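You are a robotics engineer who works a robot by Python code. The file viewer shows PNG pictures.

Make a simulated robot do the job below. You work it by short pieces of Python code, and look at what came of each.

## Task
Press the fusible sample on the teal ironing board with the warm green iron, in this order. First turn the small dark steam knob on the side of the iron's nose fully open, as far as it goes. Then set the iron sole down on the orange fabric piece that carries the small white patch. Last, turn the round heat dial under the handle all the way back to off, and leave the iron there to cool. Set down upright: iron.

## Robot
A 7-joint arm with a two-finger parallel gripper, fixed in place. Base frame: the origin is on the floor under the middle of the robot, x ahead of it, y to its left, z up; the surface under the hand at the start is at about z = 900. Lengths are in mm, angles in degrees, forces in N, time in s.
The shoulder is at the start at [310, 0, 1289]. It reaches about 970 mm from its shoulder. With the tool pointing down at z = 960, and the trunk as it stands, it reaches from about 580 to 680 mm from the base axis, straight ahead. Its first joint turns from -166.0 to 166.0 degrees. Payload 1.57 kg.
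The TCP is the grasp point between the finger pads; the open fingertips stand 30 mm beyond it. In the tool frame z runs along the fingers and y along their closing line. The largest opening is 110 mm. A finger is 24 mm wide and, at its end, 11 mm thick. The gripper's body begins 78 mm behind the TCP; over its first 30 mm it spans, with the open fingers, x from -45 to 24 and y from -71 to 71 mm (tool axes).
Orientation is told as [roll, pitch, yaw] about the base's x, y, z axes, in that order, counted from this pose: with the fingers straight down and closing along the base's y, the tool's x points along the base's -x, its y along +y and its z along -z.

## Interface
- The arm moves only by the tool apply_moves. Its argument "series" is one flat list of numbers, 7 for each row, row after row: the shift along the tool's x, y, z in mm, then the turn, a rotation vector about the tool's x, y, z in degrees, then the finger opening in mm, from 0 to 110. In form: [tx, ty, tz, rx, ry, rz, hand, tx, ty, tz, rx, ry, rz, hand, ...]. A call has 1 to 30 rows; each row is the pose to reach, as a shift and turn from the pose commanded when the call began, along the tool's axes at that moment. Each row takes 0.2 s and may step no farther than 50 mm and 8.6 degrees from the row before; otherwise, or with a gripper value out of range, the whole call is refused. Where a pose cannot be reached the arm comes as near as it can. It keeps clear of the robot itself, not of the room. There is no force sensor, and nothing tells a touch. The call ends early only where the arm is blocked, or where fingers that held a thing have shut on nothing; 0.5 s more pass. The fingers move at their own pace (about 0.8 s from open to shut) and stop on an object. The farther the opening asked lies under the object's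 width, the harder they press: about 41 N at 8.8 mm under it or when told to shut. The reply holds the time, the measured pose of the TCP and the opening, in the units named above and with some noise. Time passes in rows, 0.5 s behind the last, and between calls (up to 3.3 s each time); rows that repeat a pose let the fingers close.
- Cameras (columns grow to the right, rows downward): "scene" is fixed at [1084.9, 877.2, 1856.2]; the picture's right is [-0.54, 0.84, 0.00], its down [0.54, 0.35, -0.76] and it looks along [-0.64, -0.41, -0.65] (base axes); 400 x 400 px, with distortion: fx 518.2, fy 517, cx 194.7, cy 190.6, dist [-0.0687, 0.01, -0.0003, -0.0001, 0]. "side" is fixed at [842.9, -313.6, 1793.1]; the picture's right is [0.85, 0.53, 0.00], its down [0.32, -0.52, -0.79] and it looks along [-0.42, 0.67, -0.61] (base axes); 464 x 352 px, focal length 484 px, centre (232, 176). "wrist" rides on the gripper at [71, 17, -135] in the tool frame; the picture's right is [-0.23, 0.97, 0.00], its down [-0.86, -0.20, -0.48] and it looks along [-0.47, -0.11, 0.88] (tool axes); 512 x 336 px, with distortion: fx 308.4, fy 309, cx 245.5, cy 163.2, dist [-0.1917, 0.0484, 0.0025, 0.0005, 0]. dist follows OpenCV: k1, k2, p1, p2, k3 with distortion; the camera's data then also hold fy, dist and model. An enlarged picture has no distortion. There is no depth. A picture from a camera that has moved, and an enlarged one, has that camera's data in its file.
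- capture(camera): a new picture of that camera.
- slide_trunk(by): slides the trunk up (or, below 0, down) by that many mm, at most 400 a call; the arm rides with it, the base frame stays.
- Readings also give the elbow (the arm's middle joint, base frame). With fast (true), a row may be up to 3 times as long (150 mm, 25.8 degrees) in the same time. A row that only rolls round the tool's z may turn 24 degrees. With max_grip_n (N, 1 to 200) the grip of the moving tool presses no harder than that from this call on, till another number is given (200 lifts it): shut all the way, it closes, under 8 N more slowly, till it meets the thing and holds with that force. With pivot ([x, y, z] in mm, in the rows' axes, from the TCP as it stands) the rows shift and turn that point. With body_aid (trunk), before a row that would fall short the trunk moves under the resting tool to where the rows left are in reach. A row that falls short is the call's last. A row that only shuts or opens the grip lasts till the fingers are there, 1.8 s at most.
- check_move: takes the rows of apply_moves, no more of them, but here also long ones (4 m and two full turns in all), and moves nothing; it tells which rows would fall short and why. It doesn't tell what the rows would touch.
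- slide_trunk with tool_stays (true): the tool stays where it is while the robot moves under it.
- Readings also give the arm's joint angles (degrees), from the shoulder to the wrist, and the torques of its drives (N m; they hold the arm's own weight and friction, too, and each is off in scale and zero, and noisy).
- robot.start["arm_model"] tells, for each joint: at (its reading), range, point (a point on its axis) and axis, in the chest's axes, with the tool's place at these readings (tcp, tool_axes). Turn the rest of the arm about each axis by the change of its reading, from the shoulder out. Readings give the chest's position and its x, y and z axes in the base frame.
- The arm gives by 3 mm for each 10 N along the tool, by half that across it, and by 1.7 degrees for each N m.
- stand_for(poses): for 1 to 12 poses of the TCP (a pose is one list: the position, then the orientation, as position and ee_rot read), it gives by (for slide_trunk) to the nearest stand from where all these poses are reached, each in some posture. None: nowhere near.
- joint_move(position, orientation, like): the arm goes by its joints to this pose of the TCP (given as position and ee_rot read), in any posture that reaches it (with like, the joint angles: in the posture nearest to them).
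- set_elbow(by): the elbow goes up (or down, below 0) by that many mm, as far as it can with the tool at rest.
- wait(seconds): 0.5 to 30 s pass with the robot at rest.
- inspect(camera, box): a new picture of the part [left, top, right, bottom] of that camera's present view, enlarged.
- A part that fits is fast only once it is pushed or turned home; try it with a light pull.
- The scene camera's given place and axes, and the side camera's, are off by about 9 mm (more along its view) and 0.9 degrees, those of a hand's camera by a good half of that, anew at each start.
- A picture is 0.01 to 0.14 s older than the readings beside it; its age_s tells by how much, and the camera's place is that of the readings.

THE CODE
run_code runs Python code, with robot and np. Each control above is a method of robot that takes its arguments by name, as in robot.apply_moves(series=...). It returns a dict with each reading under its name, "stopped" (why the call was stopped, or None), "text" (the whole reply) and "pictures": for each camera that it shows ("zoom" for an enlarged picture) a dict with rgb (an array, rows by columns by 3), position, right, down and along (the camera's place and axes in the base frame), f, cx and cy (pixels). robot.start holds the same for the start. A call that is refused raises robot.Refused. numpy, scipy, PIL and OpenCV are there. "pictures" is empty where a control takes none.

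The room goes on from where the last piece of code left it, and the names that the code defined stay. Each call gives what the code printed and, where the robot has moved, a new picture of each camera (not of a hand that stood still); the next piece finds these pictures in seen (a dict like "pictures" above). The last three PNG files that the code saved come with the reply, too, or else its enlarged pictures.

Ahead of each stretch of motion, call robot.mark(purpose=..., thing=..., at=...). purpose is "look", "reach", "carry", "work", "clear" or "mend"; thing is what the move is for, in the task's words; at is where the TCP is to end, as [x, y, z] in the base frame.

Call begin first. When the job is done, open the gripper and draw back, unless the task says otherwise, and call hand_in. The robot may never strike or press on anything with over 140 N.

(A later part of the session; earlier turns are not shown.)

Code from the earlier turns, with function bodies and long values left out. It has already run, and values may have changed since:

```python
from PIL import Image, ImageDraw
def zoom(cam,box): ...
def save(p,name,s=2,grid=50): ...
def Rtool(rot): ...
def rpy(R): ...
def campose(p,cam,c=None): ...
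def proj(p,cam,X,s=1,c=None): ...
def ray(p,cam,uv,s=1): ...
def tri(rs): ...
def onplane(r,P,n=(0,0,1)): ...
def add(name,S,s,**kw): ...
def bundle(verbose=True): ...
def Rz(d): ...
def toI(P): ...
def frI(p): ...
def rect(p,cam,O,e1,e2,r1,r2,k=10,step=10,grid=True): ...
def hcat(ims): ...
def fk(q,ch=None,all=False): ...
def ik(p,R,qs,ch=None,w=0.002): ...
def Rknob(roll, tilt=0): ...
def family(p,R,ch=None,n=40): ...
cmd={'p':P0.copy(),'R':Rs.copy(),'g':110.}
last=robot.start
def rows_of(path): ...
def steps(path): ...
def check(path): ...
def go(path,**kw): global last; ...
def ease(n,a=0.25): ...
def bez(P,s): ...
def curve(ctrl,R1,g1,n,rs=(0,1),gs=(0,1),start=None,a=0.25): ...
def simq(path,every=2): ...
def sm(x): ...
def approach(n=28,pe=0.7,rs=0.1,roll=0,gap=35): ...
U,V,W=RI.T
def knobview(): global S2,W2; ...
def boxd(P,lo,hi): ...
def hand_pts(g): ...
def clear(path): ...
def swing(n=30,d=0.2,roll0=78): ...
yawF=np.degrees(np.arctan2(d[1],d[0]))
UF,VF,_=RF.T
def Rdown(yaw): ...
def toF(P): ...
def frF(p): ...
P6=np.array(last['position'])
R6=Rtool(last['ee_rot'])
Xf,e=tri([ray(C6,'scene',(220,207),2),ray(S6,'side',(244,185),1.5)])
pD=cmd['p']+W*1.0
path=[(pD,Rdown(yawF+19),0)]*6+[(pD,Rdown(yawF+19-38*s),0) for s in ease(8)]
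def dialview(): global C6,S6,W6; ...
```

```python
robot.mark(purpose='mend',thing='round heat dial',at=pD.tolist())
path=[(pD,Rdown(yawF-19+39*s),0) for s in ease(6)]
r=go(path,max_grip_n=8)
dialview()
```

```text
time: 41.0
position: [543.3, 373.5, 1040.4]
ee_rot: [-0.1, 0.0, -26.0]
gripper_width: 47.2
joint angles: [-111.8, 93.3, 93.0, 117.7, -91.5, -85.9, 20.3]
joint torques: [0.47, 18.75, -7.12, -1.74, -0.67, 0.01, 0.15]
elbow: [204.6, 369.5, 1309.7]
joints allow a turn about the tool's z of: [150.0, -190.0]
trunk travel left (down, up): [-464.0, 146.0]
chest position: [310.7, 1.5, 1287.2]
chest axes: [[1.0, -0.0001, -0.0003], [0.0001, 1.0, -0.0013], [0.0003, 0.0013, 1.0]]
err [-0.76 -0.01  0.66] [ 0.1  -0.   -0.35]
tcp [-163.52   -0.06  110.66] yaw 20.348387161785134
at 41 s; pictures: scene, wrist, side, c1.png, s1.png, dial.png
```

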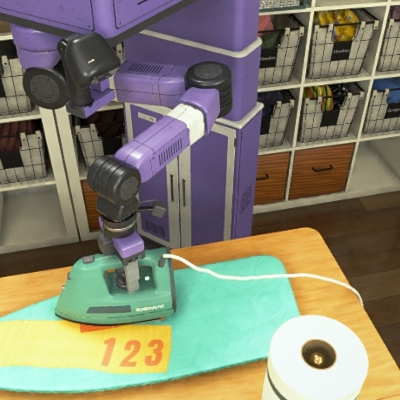

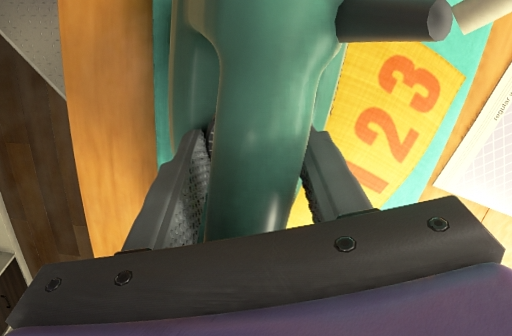

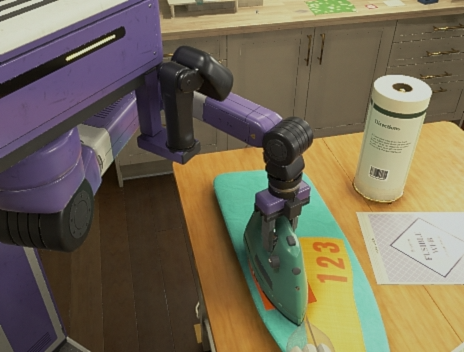

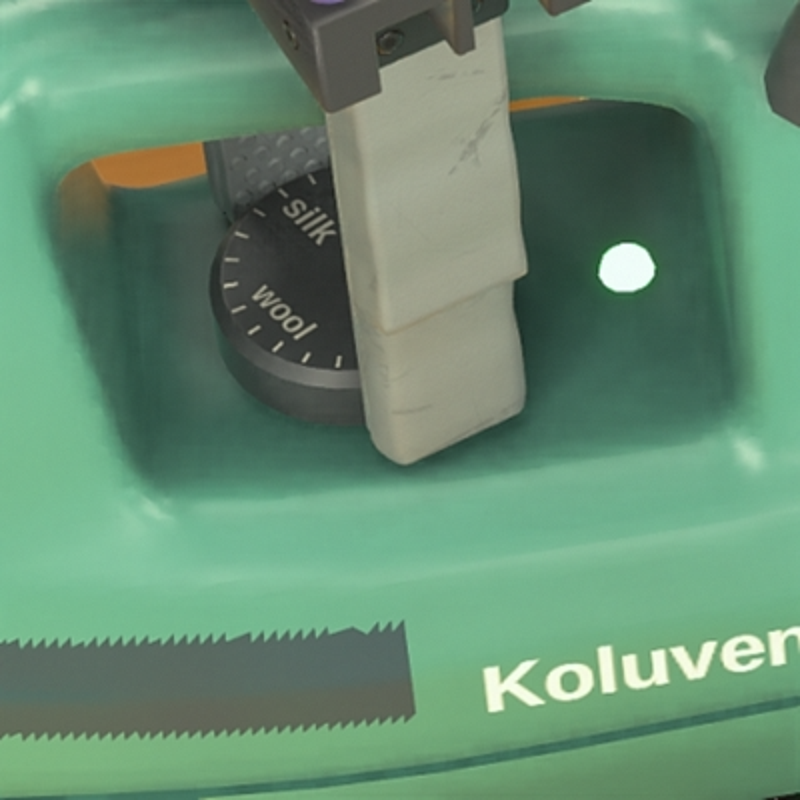

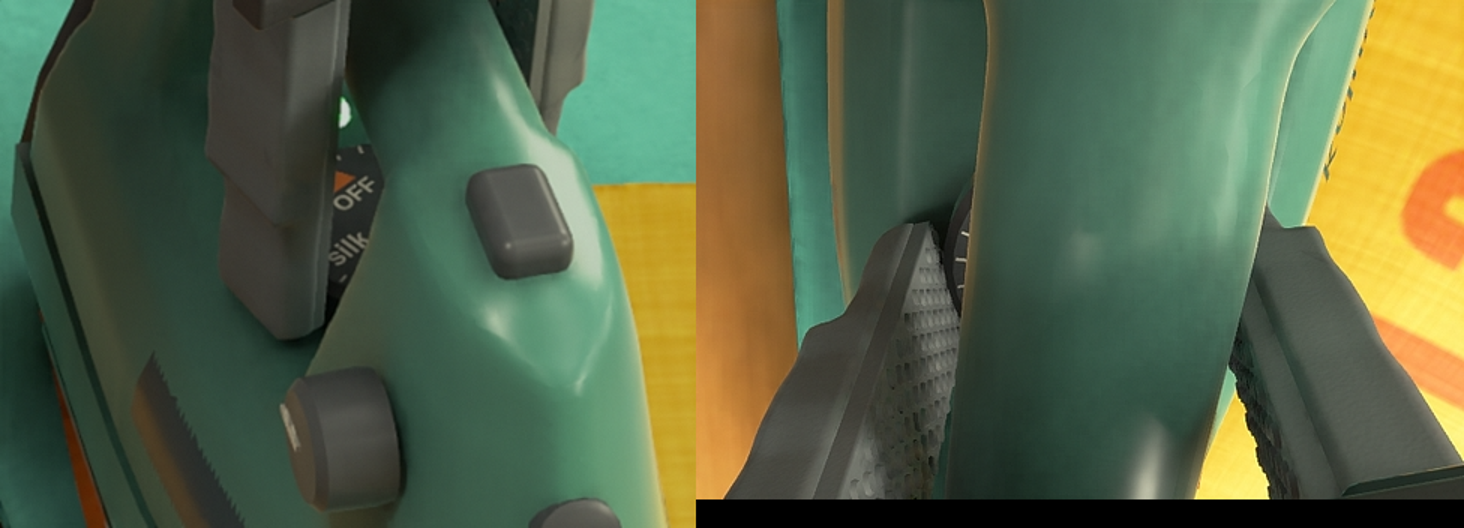

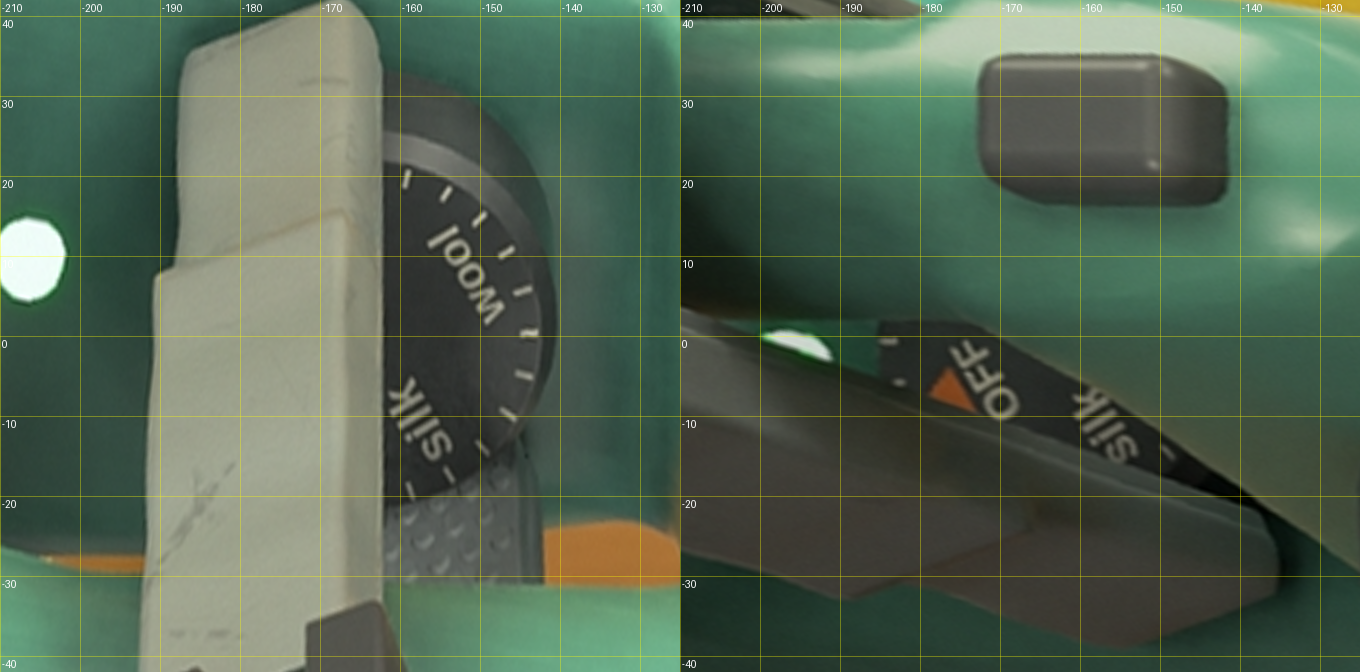

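```python
robot.mark(purpose='work',thing='round heat dial',at=pD.tolist())
def stroke(a0,a1,a2,n1=4,n2=6):
    path=[(pD,Rdown(yawF+a0),56)]+[(pD,Rdown(yawF+a0+(a1-a0)*s),56) for s in ease(n1)]
    path+=[(pD,Rdown(yawF+a1),0)]*4+[(pD,Rdown(yawF+a1+(a2-a1)*s),0) for s in ease(n2)]
    return path
r=go(stroke(20,-20,20),max_grip_n=8)
dialview()
```

```text
time: 45.6
position: [543.7, 373.3, 1040.5]
ee_rot: [-0.1, 0.2, -26.3]
gripper_width: 47.9
joint angles: [-111.7, 92.6, 92.9, 117.7, -90.8, -86.4, 20.3]
joint torques: [0.25, 19.79, -7.38, -2.18, -0.77, -0.25, 0.11]
elbow: [203.6, 368.0, 1304.1]
joints allow a turn about the tool's z of: [150.0, -190.0]
trunk travel left (down, up): [-464.0, 146.0]
chest position: [309.7, 1.6, 1289.4]
chest axes: [[1.0, 0.0, -0.0003], [0.0, 1.0, -0.0013], [0.0003, 0.0013, 1.0]]
err [-0.36 -0.21  0.76] [ 0.1   0.2  -0.05]
tcp [-163.1     0.09  110.76] yaw 20.048387161785133
at 46 s; pictures: scene, wrist, side, c1.png, s1.png, dial.png
```

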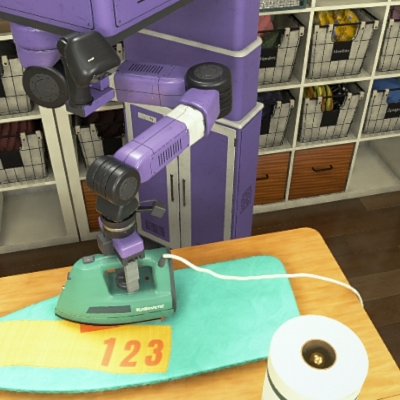

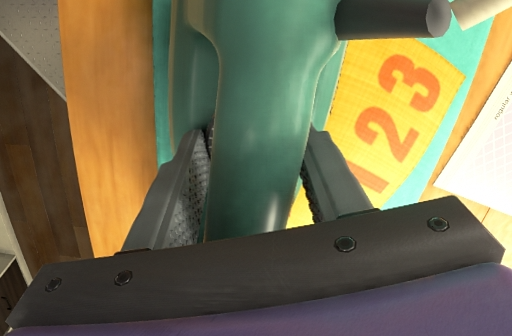

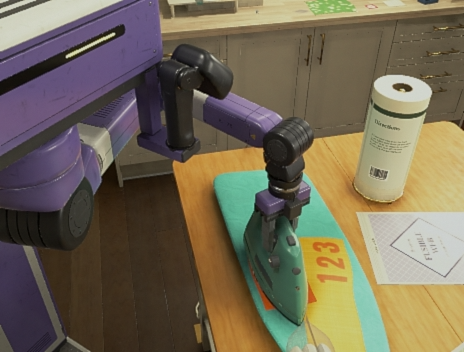

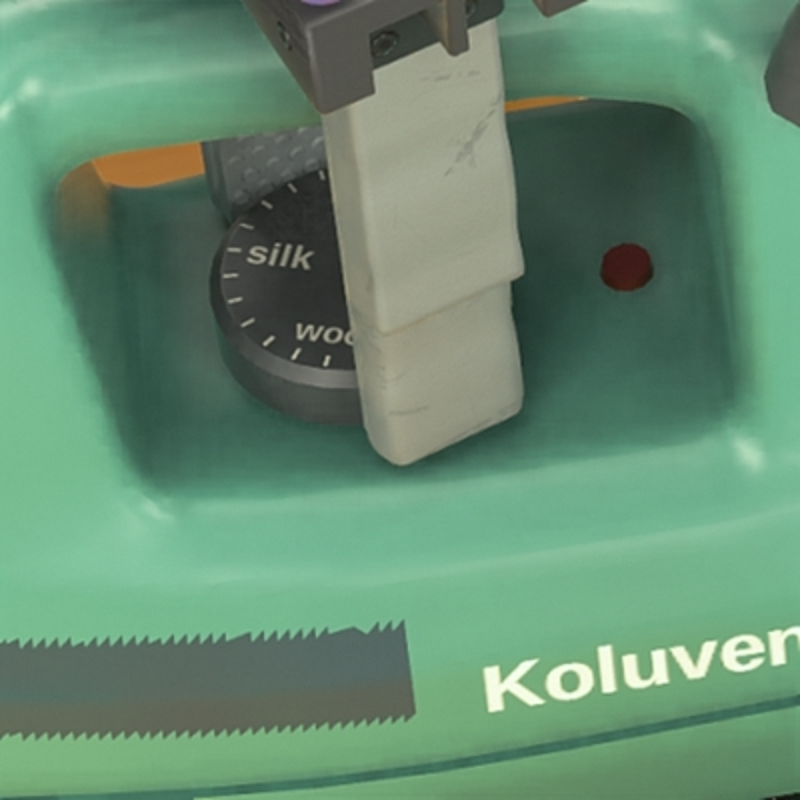

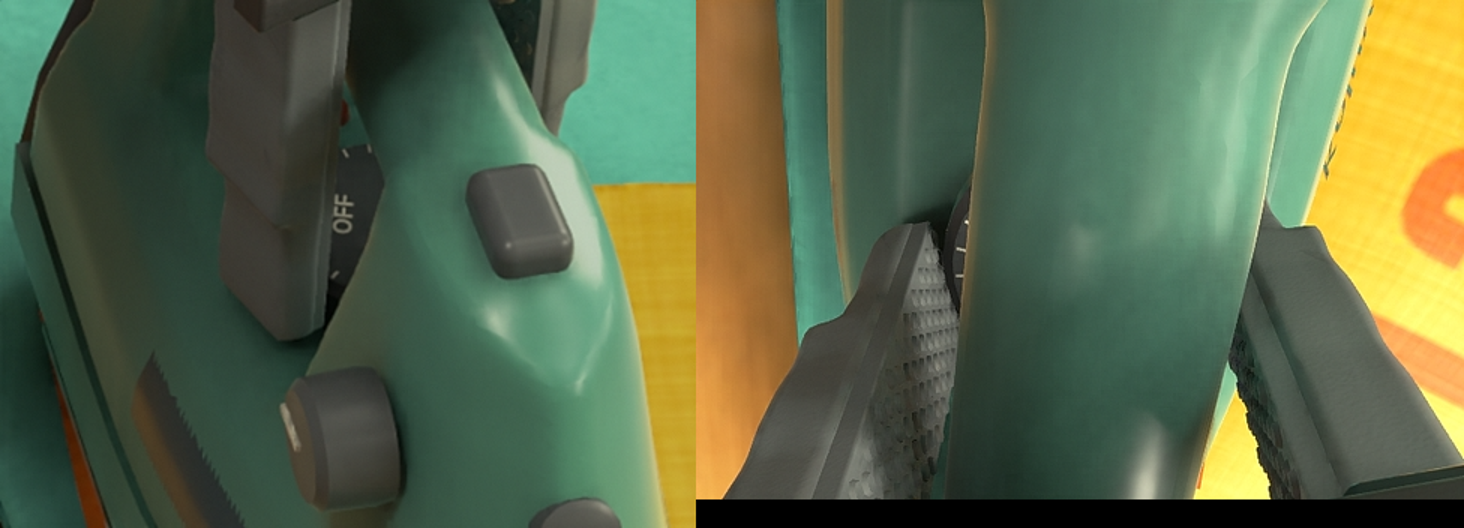

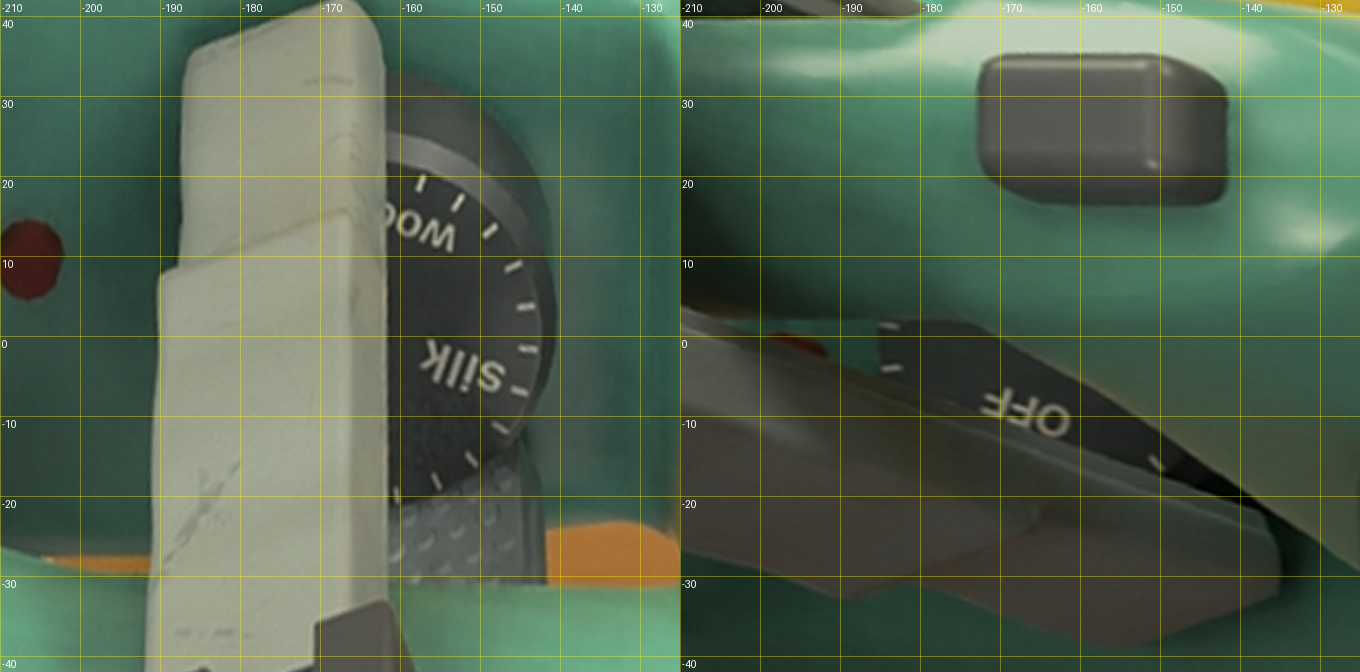

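```python
r=go(stroke(20,-20,16),max_grip_n=8)
dialview()
```

```text
time: 50.2
position: [545.3, 371.7, 1040.8]
ee_rot: [0.0, 0.0, -30.5]
gripper_width: 48.1
joint angles: [-111.6, 92.8, 92.7, 117.7, -91.1, -86.4, 24.4]
joint torques: [-1.99, 19.05, -7.39, -2.24, -0.39, -0.46, -0.19]
elbow: [206.3, 364.0, 1303.9]
joints allow a turn about the tool's z of: [140.0, -190.0]
trunk travel left (down, up): [-464.0, 146.0]
chest position: [310.2, 1.8, 1289.2]
chest axes: [[1.0, 0.0, -0.0003], [0.0, 1.0, -0.0012], [0.0003, 0.0012, 1.0]]
err [ 1.24 -1.81  1.06] [0.   0.   0.15]
tcp [-160.84    0.15  111.06] yaw 15.848387161785134
at 50 s; pictures: scene, wrist, side, c1.png, s1.png, dial.png
```

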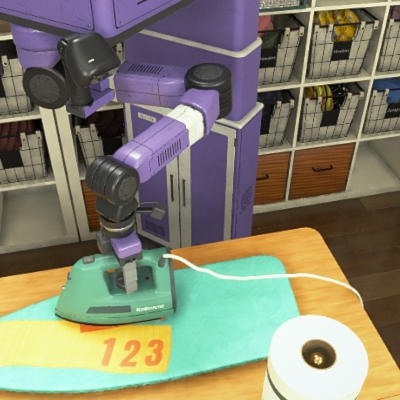

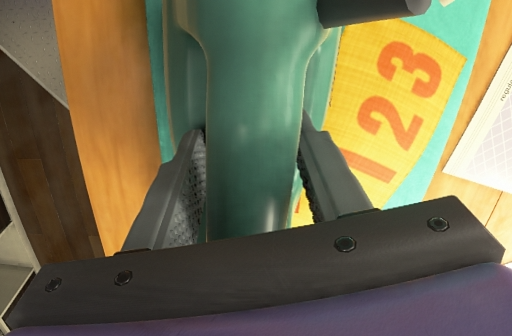

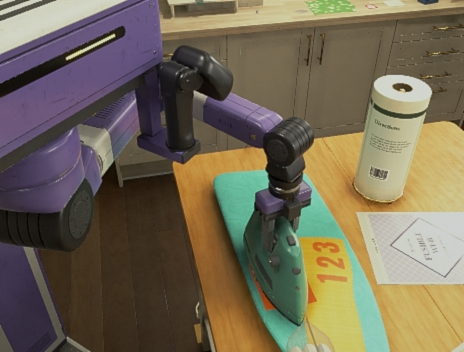

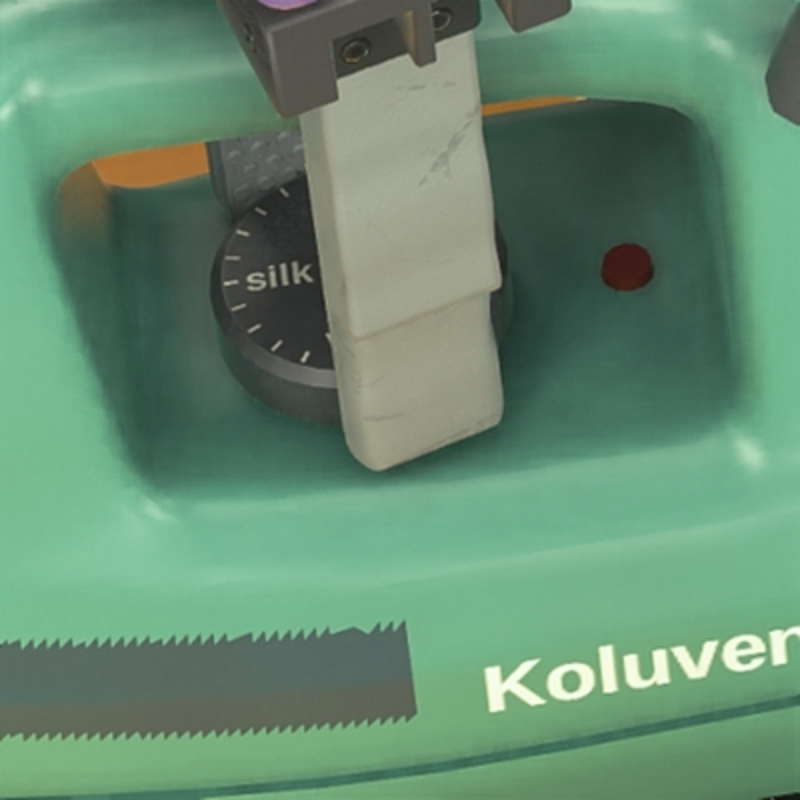

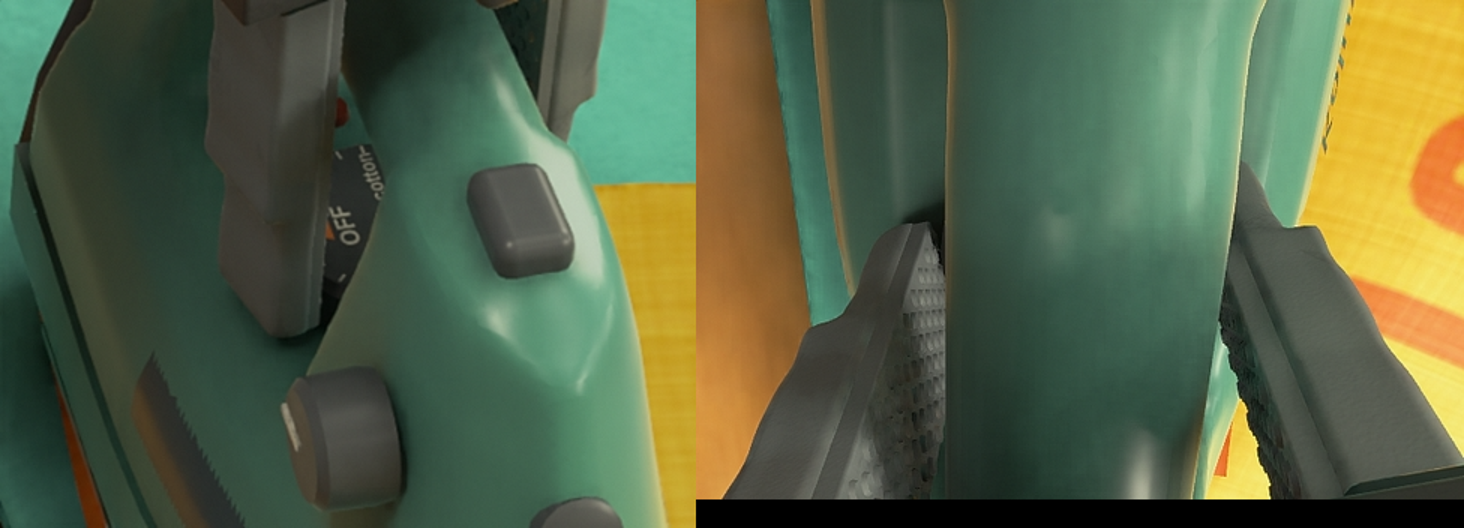

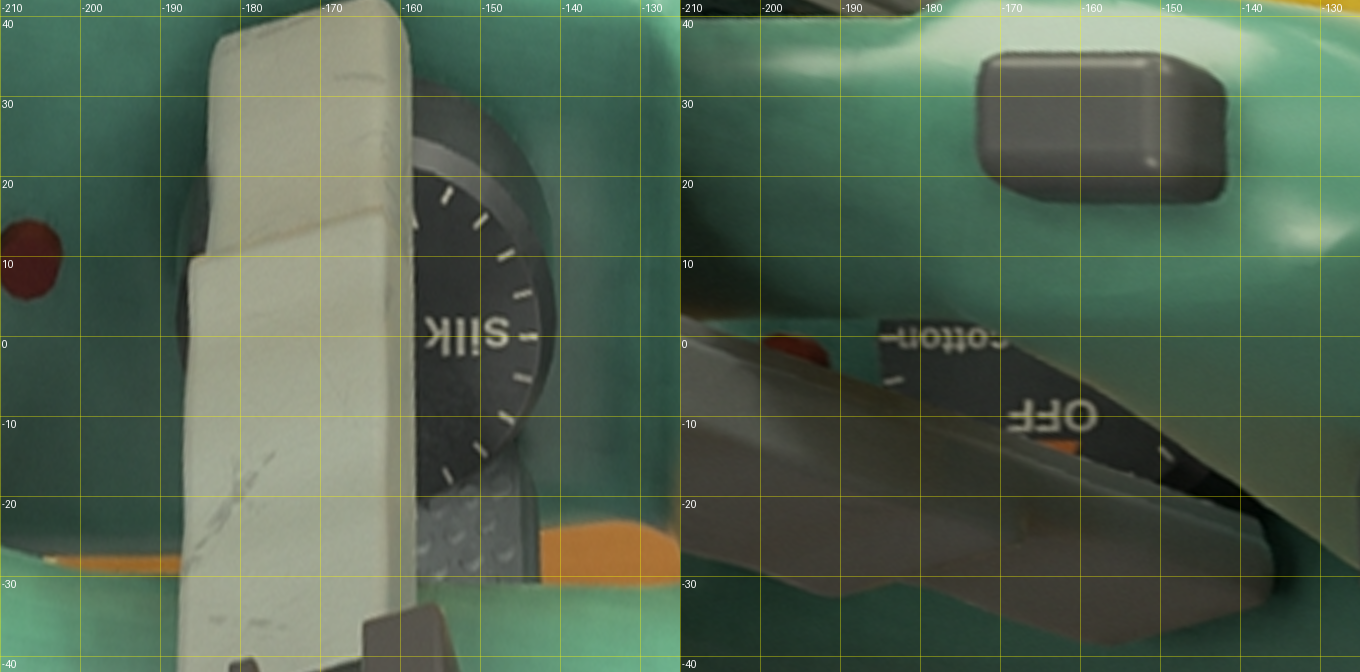

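```python
up=pD+W*190
path=[(pD,Rdown(yawF+16),66)]
path+=curve([up],Rdown(yawF+16),100,10,start=path[0],gs=(0.25,0.9),a=0.4)
check(path)
robot.mark(purpose='clear',thing='round heat dial',at=up.tolist())
r=go(path,max_grip_n=200)
C7=zoom('scene',[45,230,185,350]); save(C7,'c1.png',2)
S7=zoom('side',[225,200,345,335]); save(S7,'s1.png',2)
C6=zoom('scene',[100,258,160,318]); S6=zoom('side',[245,220,305,270])
hcat([rect(C6,'scene',frF([0,0,88.3]),UF,VF,(-215,-125),(-42,42),k=7),rect(S6,'side',frF([0,-42.3,0]),UF,W,(-115,-55),(80,140))]).save('dial.png')
```

```text
rows 11 max step [31.67  0.  ]
every row is in reach
time: 52.9
position: [542.7, 372.1, 1233.2]
ee_rot: [0.1, 0.0, -30.4]
gripper_width: 99.8
joint angles: [-112.0, 107.7, 74.1, 110.2, -112.0, -97.9, 28.2]
joint torques: [-0.04, 18.65, -6.15, -5.34, 0.03, -0.23, 0.05]
elbow: [206.9, 347.4, 1414.8]
joints allow a turn about the tool's z of: [150.0, 0.0]
trunk travel left (down, up): [-464.0, 146.0]
chest position: [310.2, 1.7, 1289.0]
chest axes: [[1.0, 0.0, -0.0003], [0.0, 1.0, -0.0011], [0.0003, 0.0011, 1.0]]
err [-1.36 -1.41  3.46] [-0.1  -0.    0.05]
at 53 s; pictures: scene, wrist, side, c1.png, s1.png, dial.png
```

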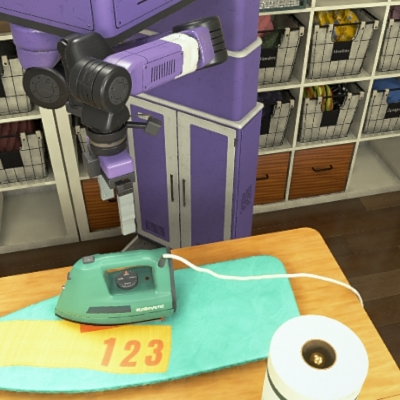

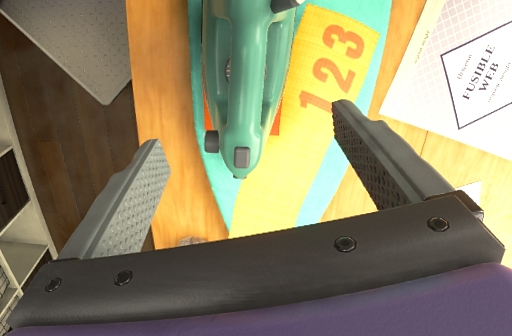

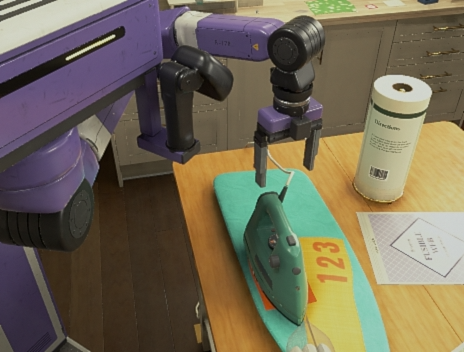

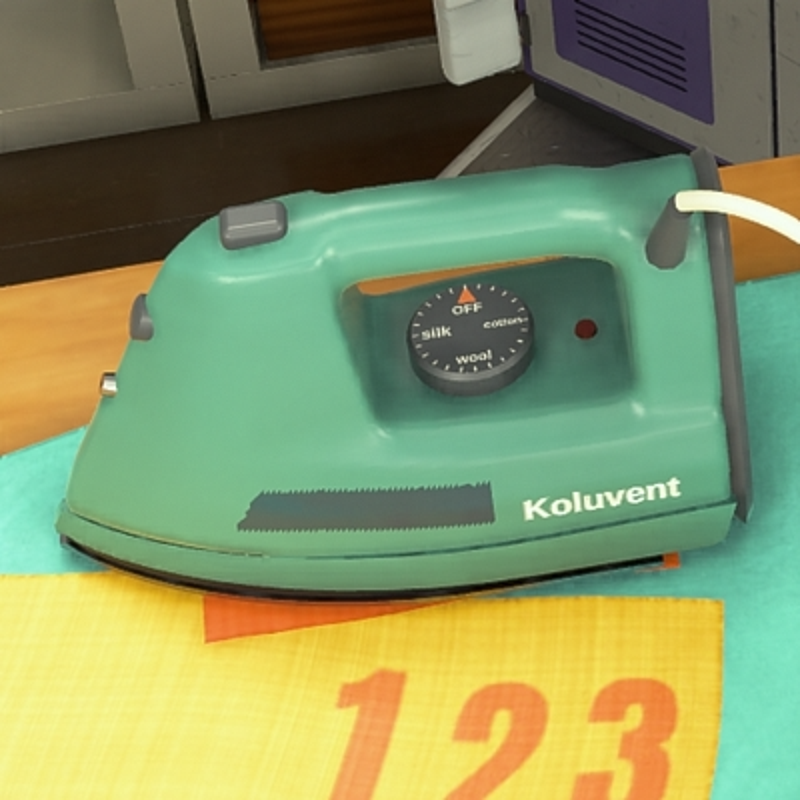

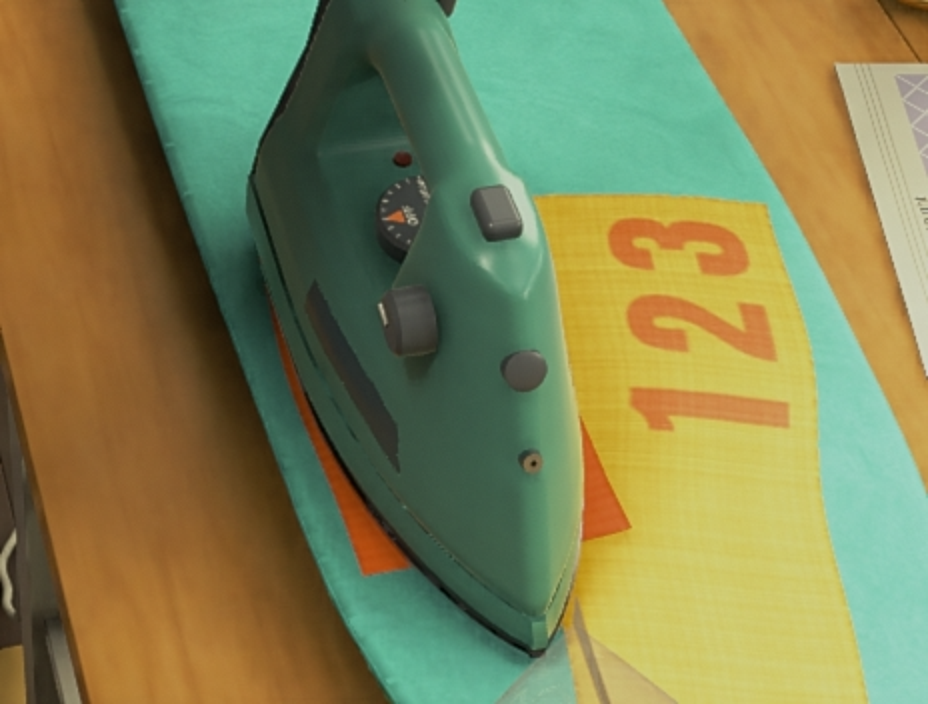

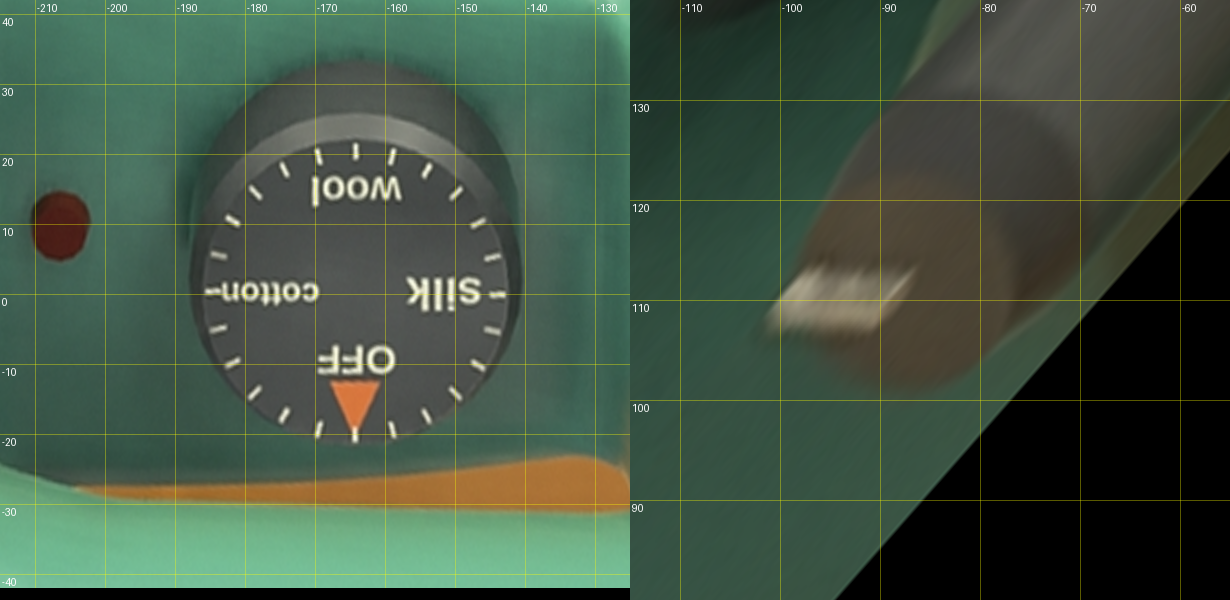

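Request:
hand_in()

```text
Handed in.
```

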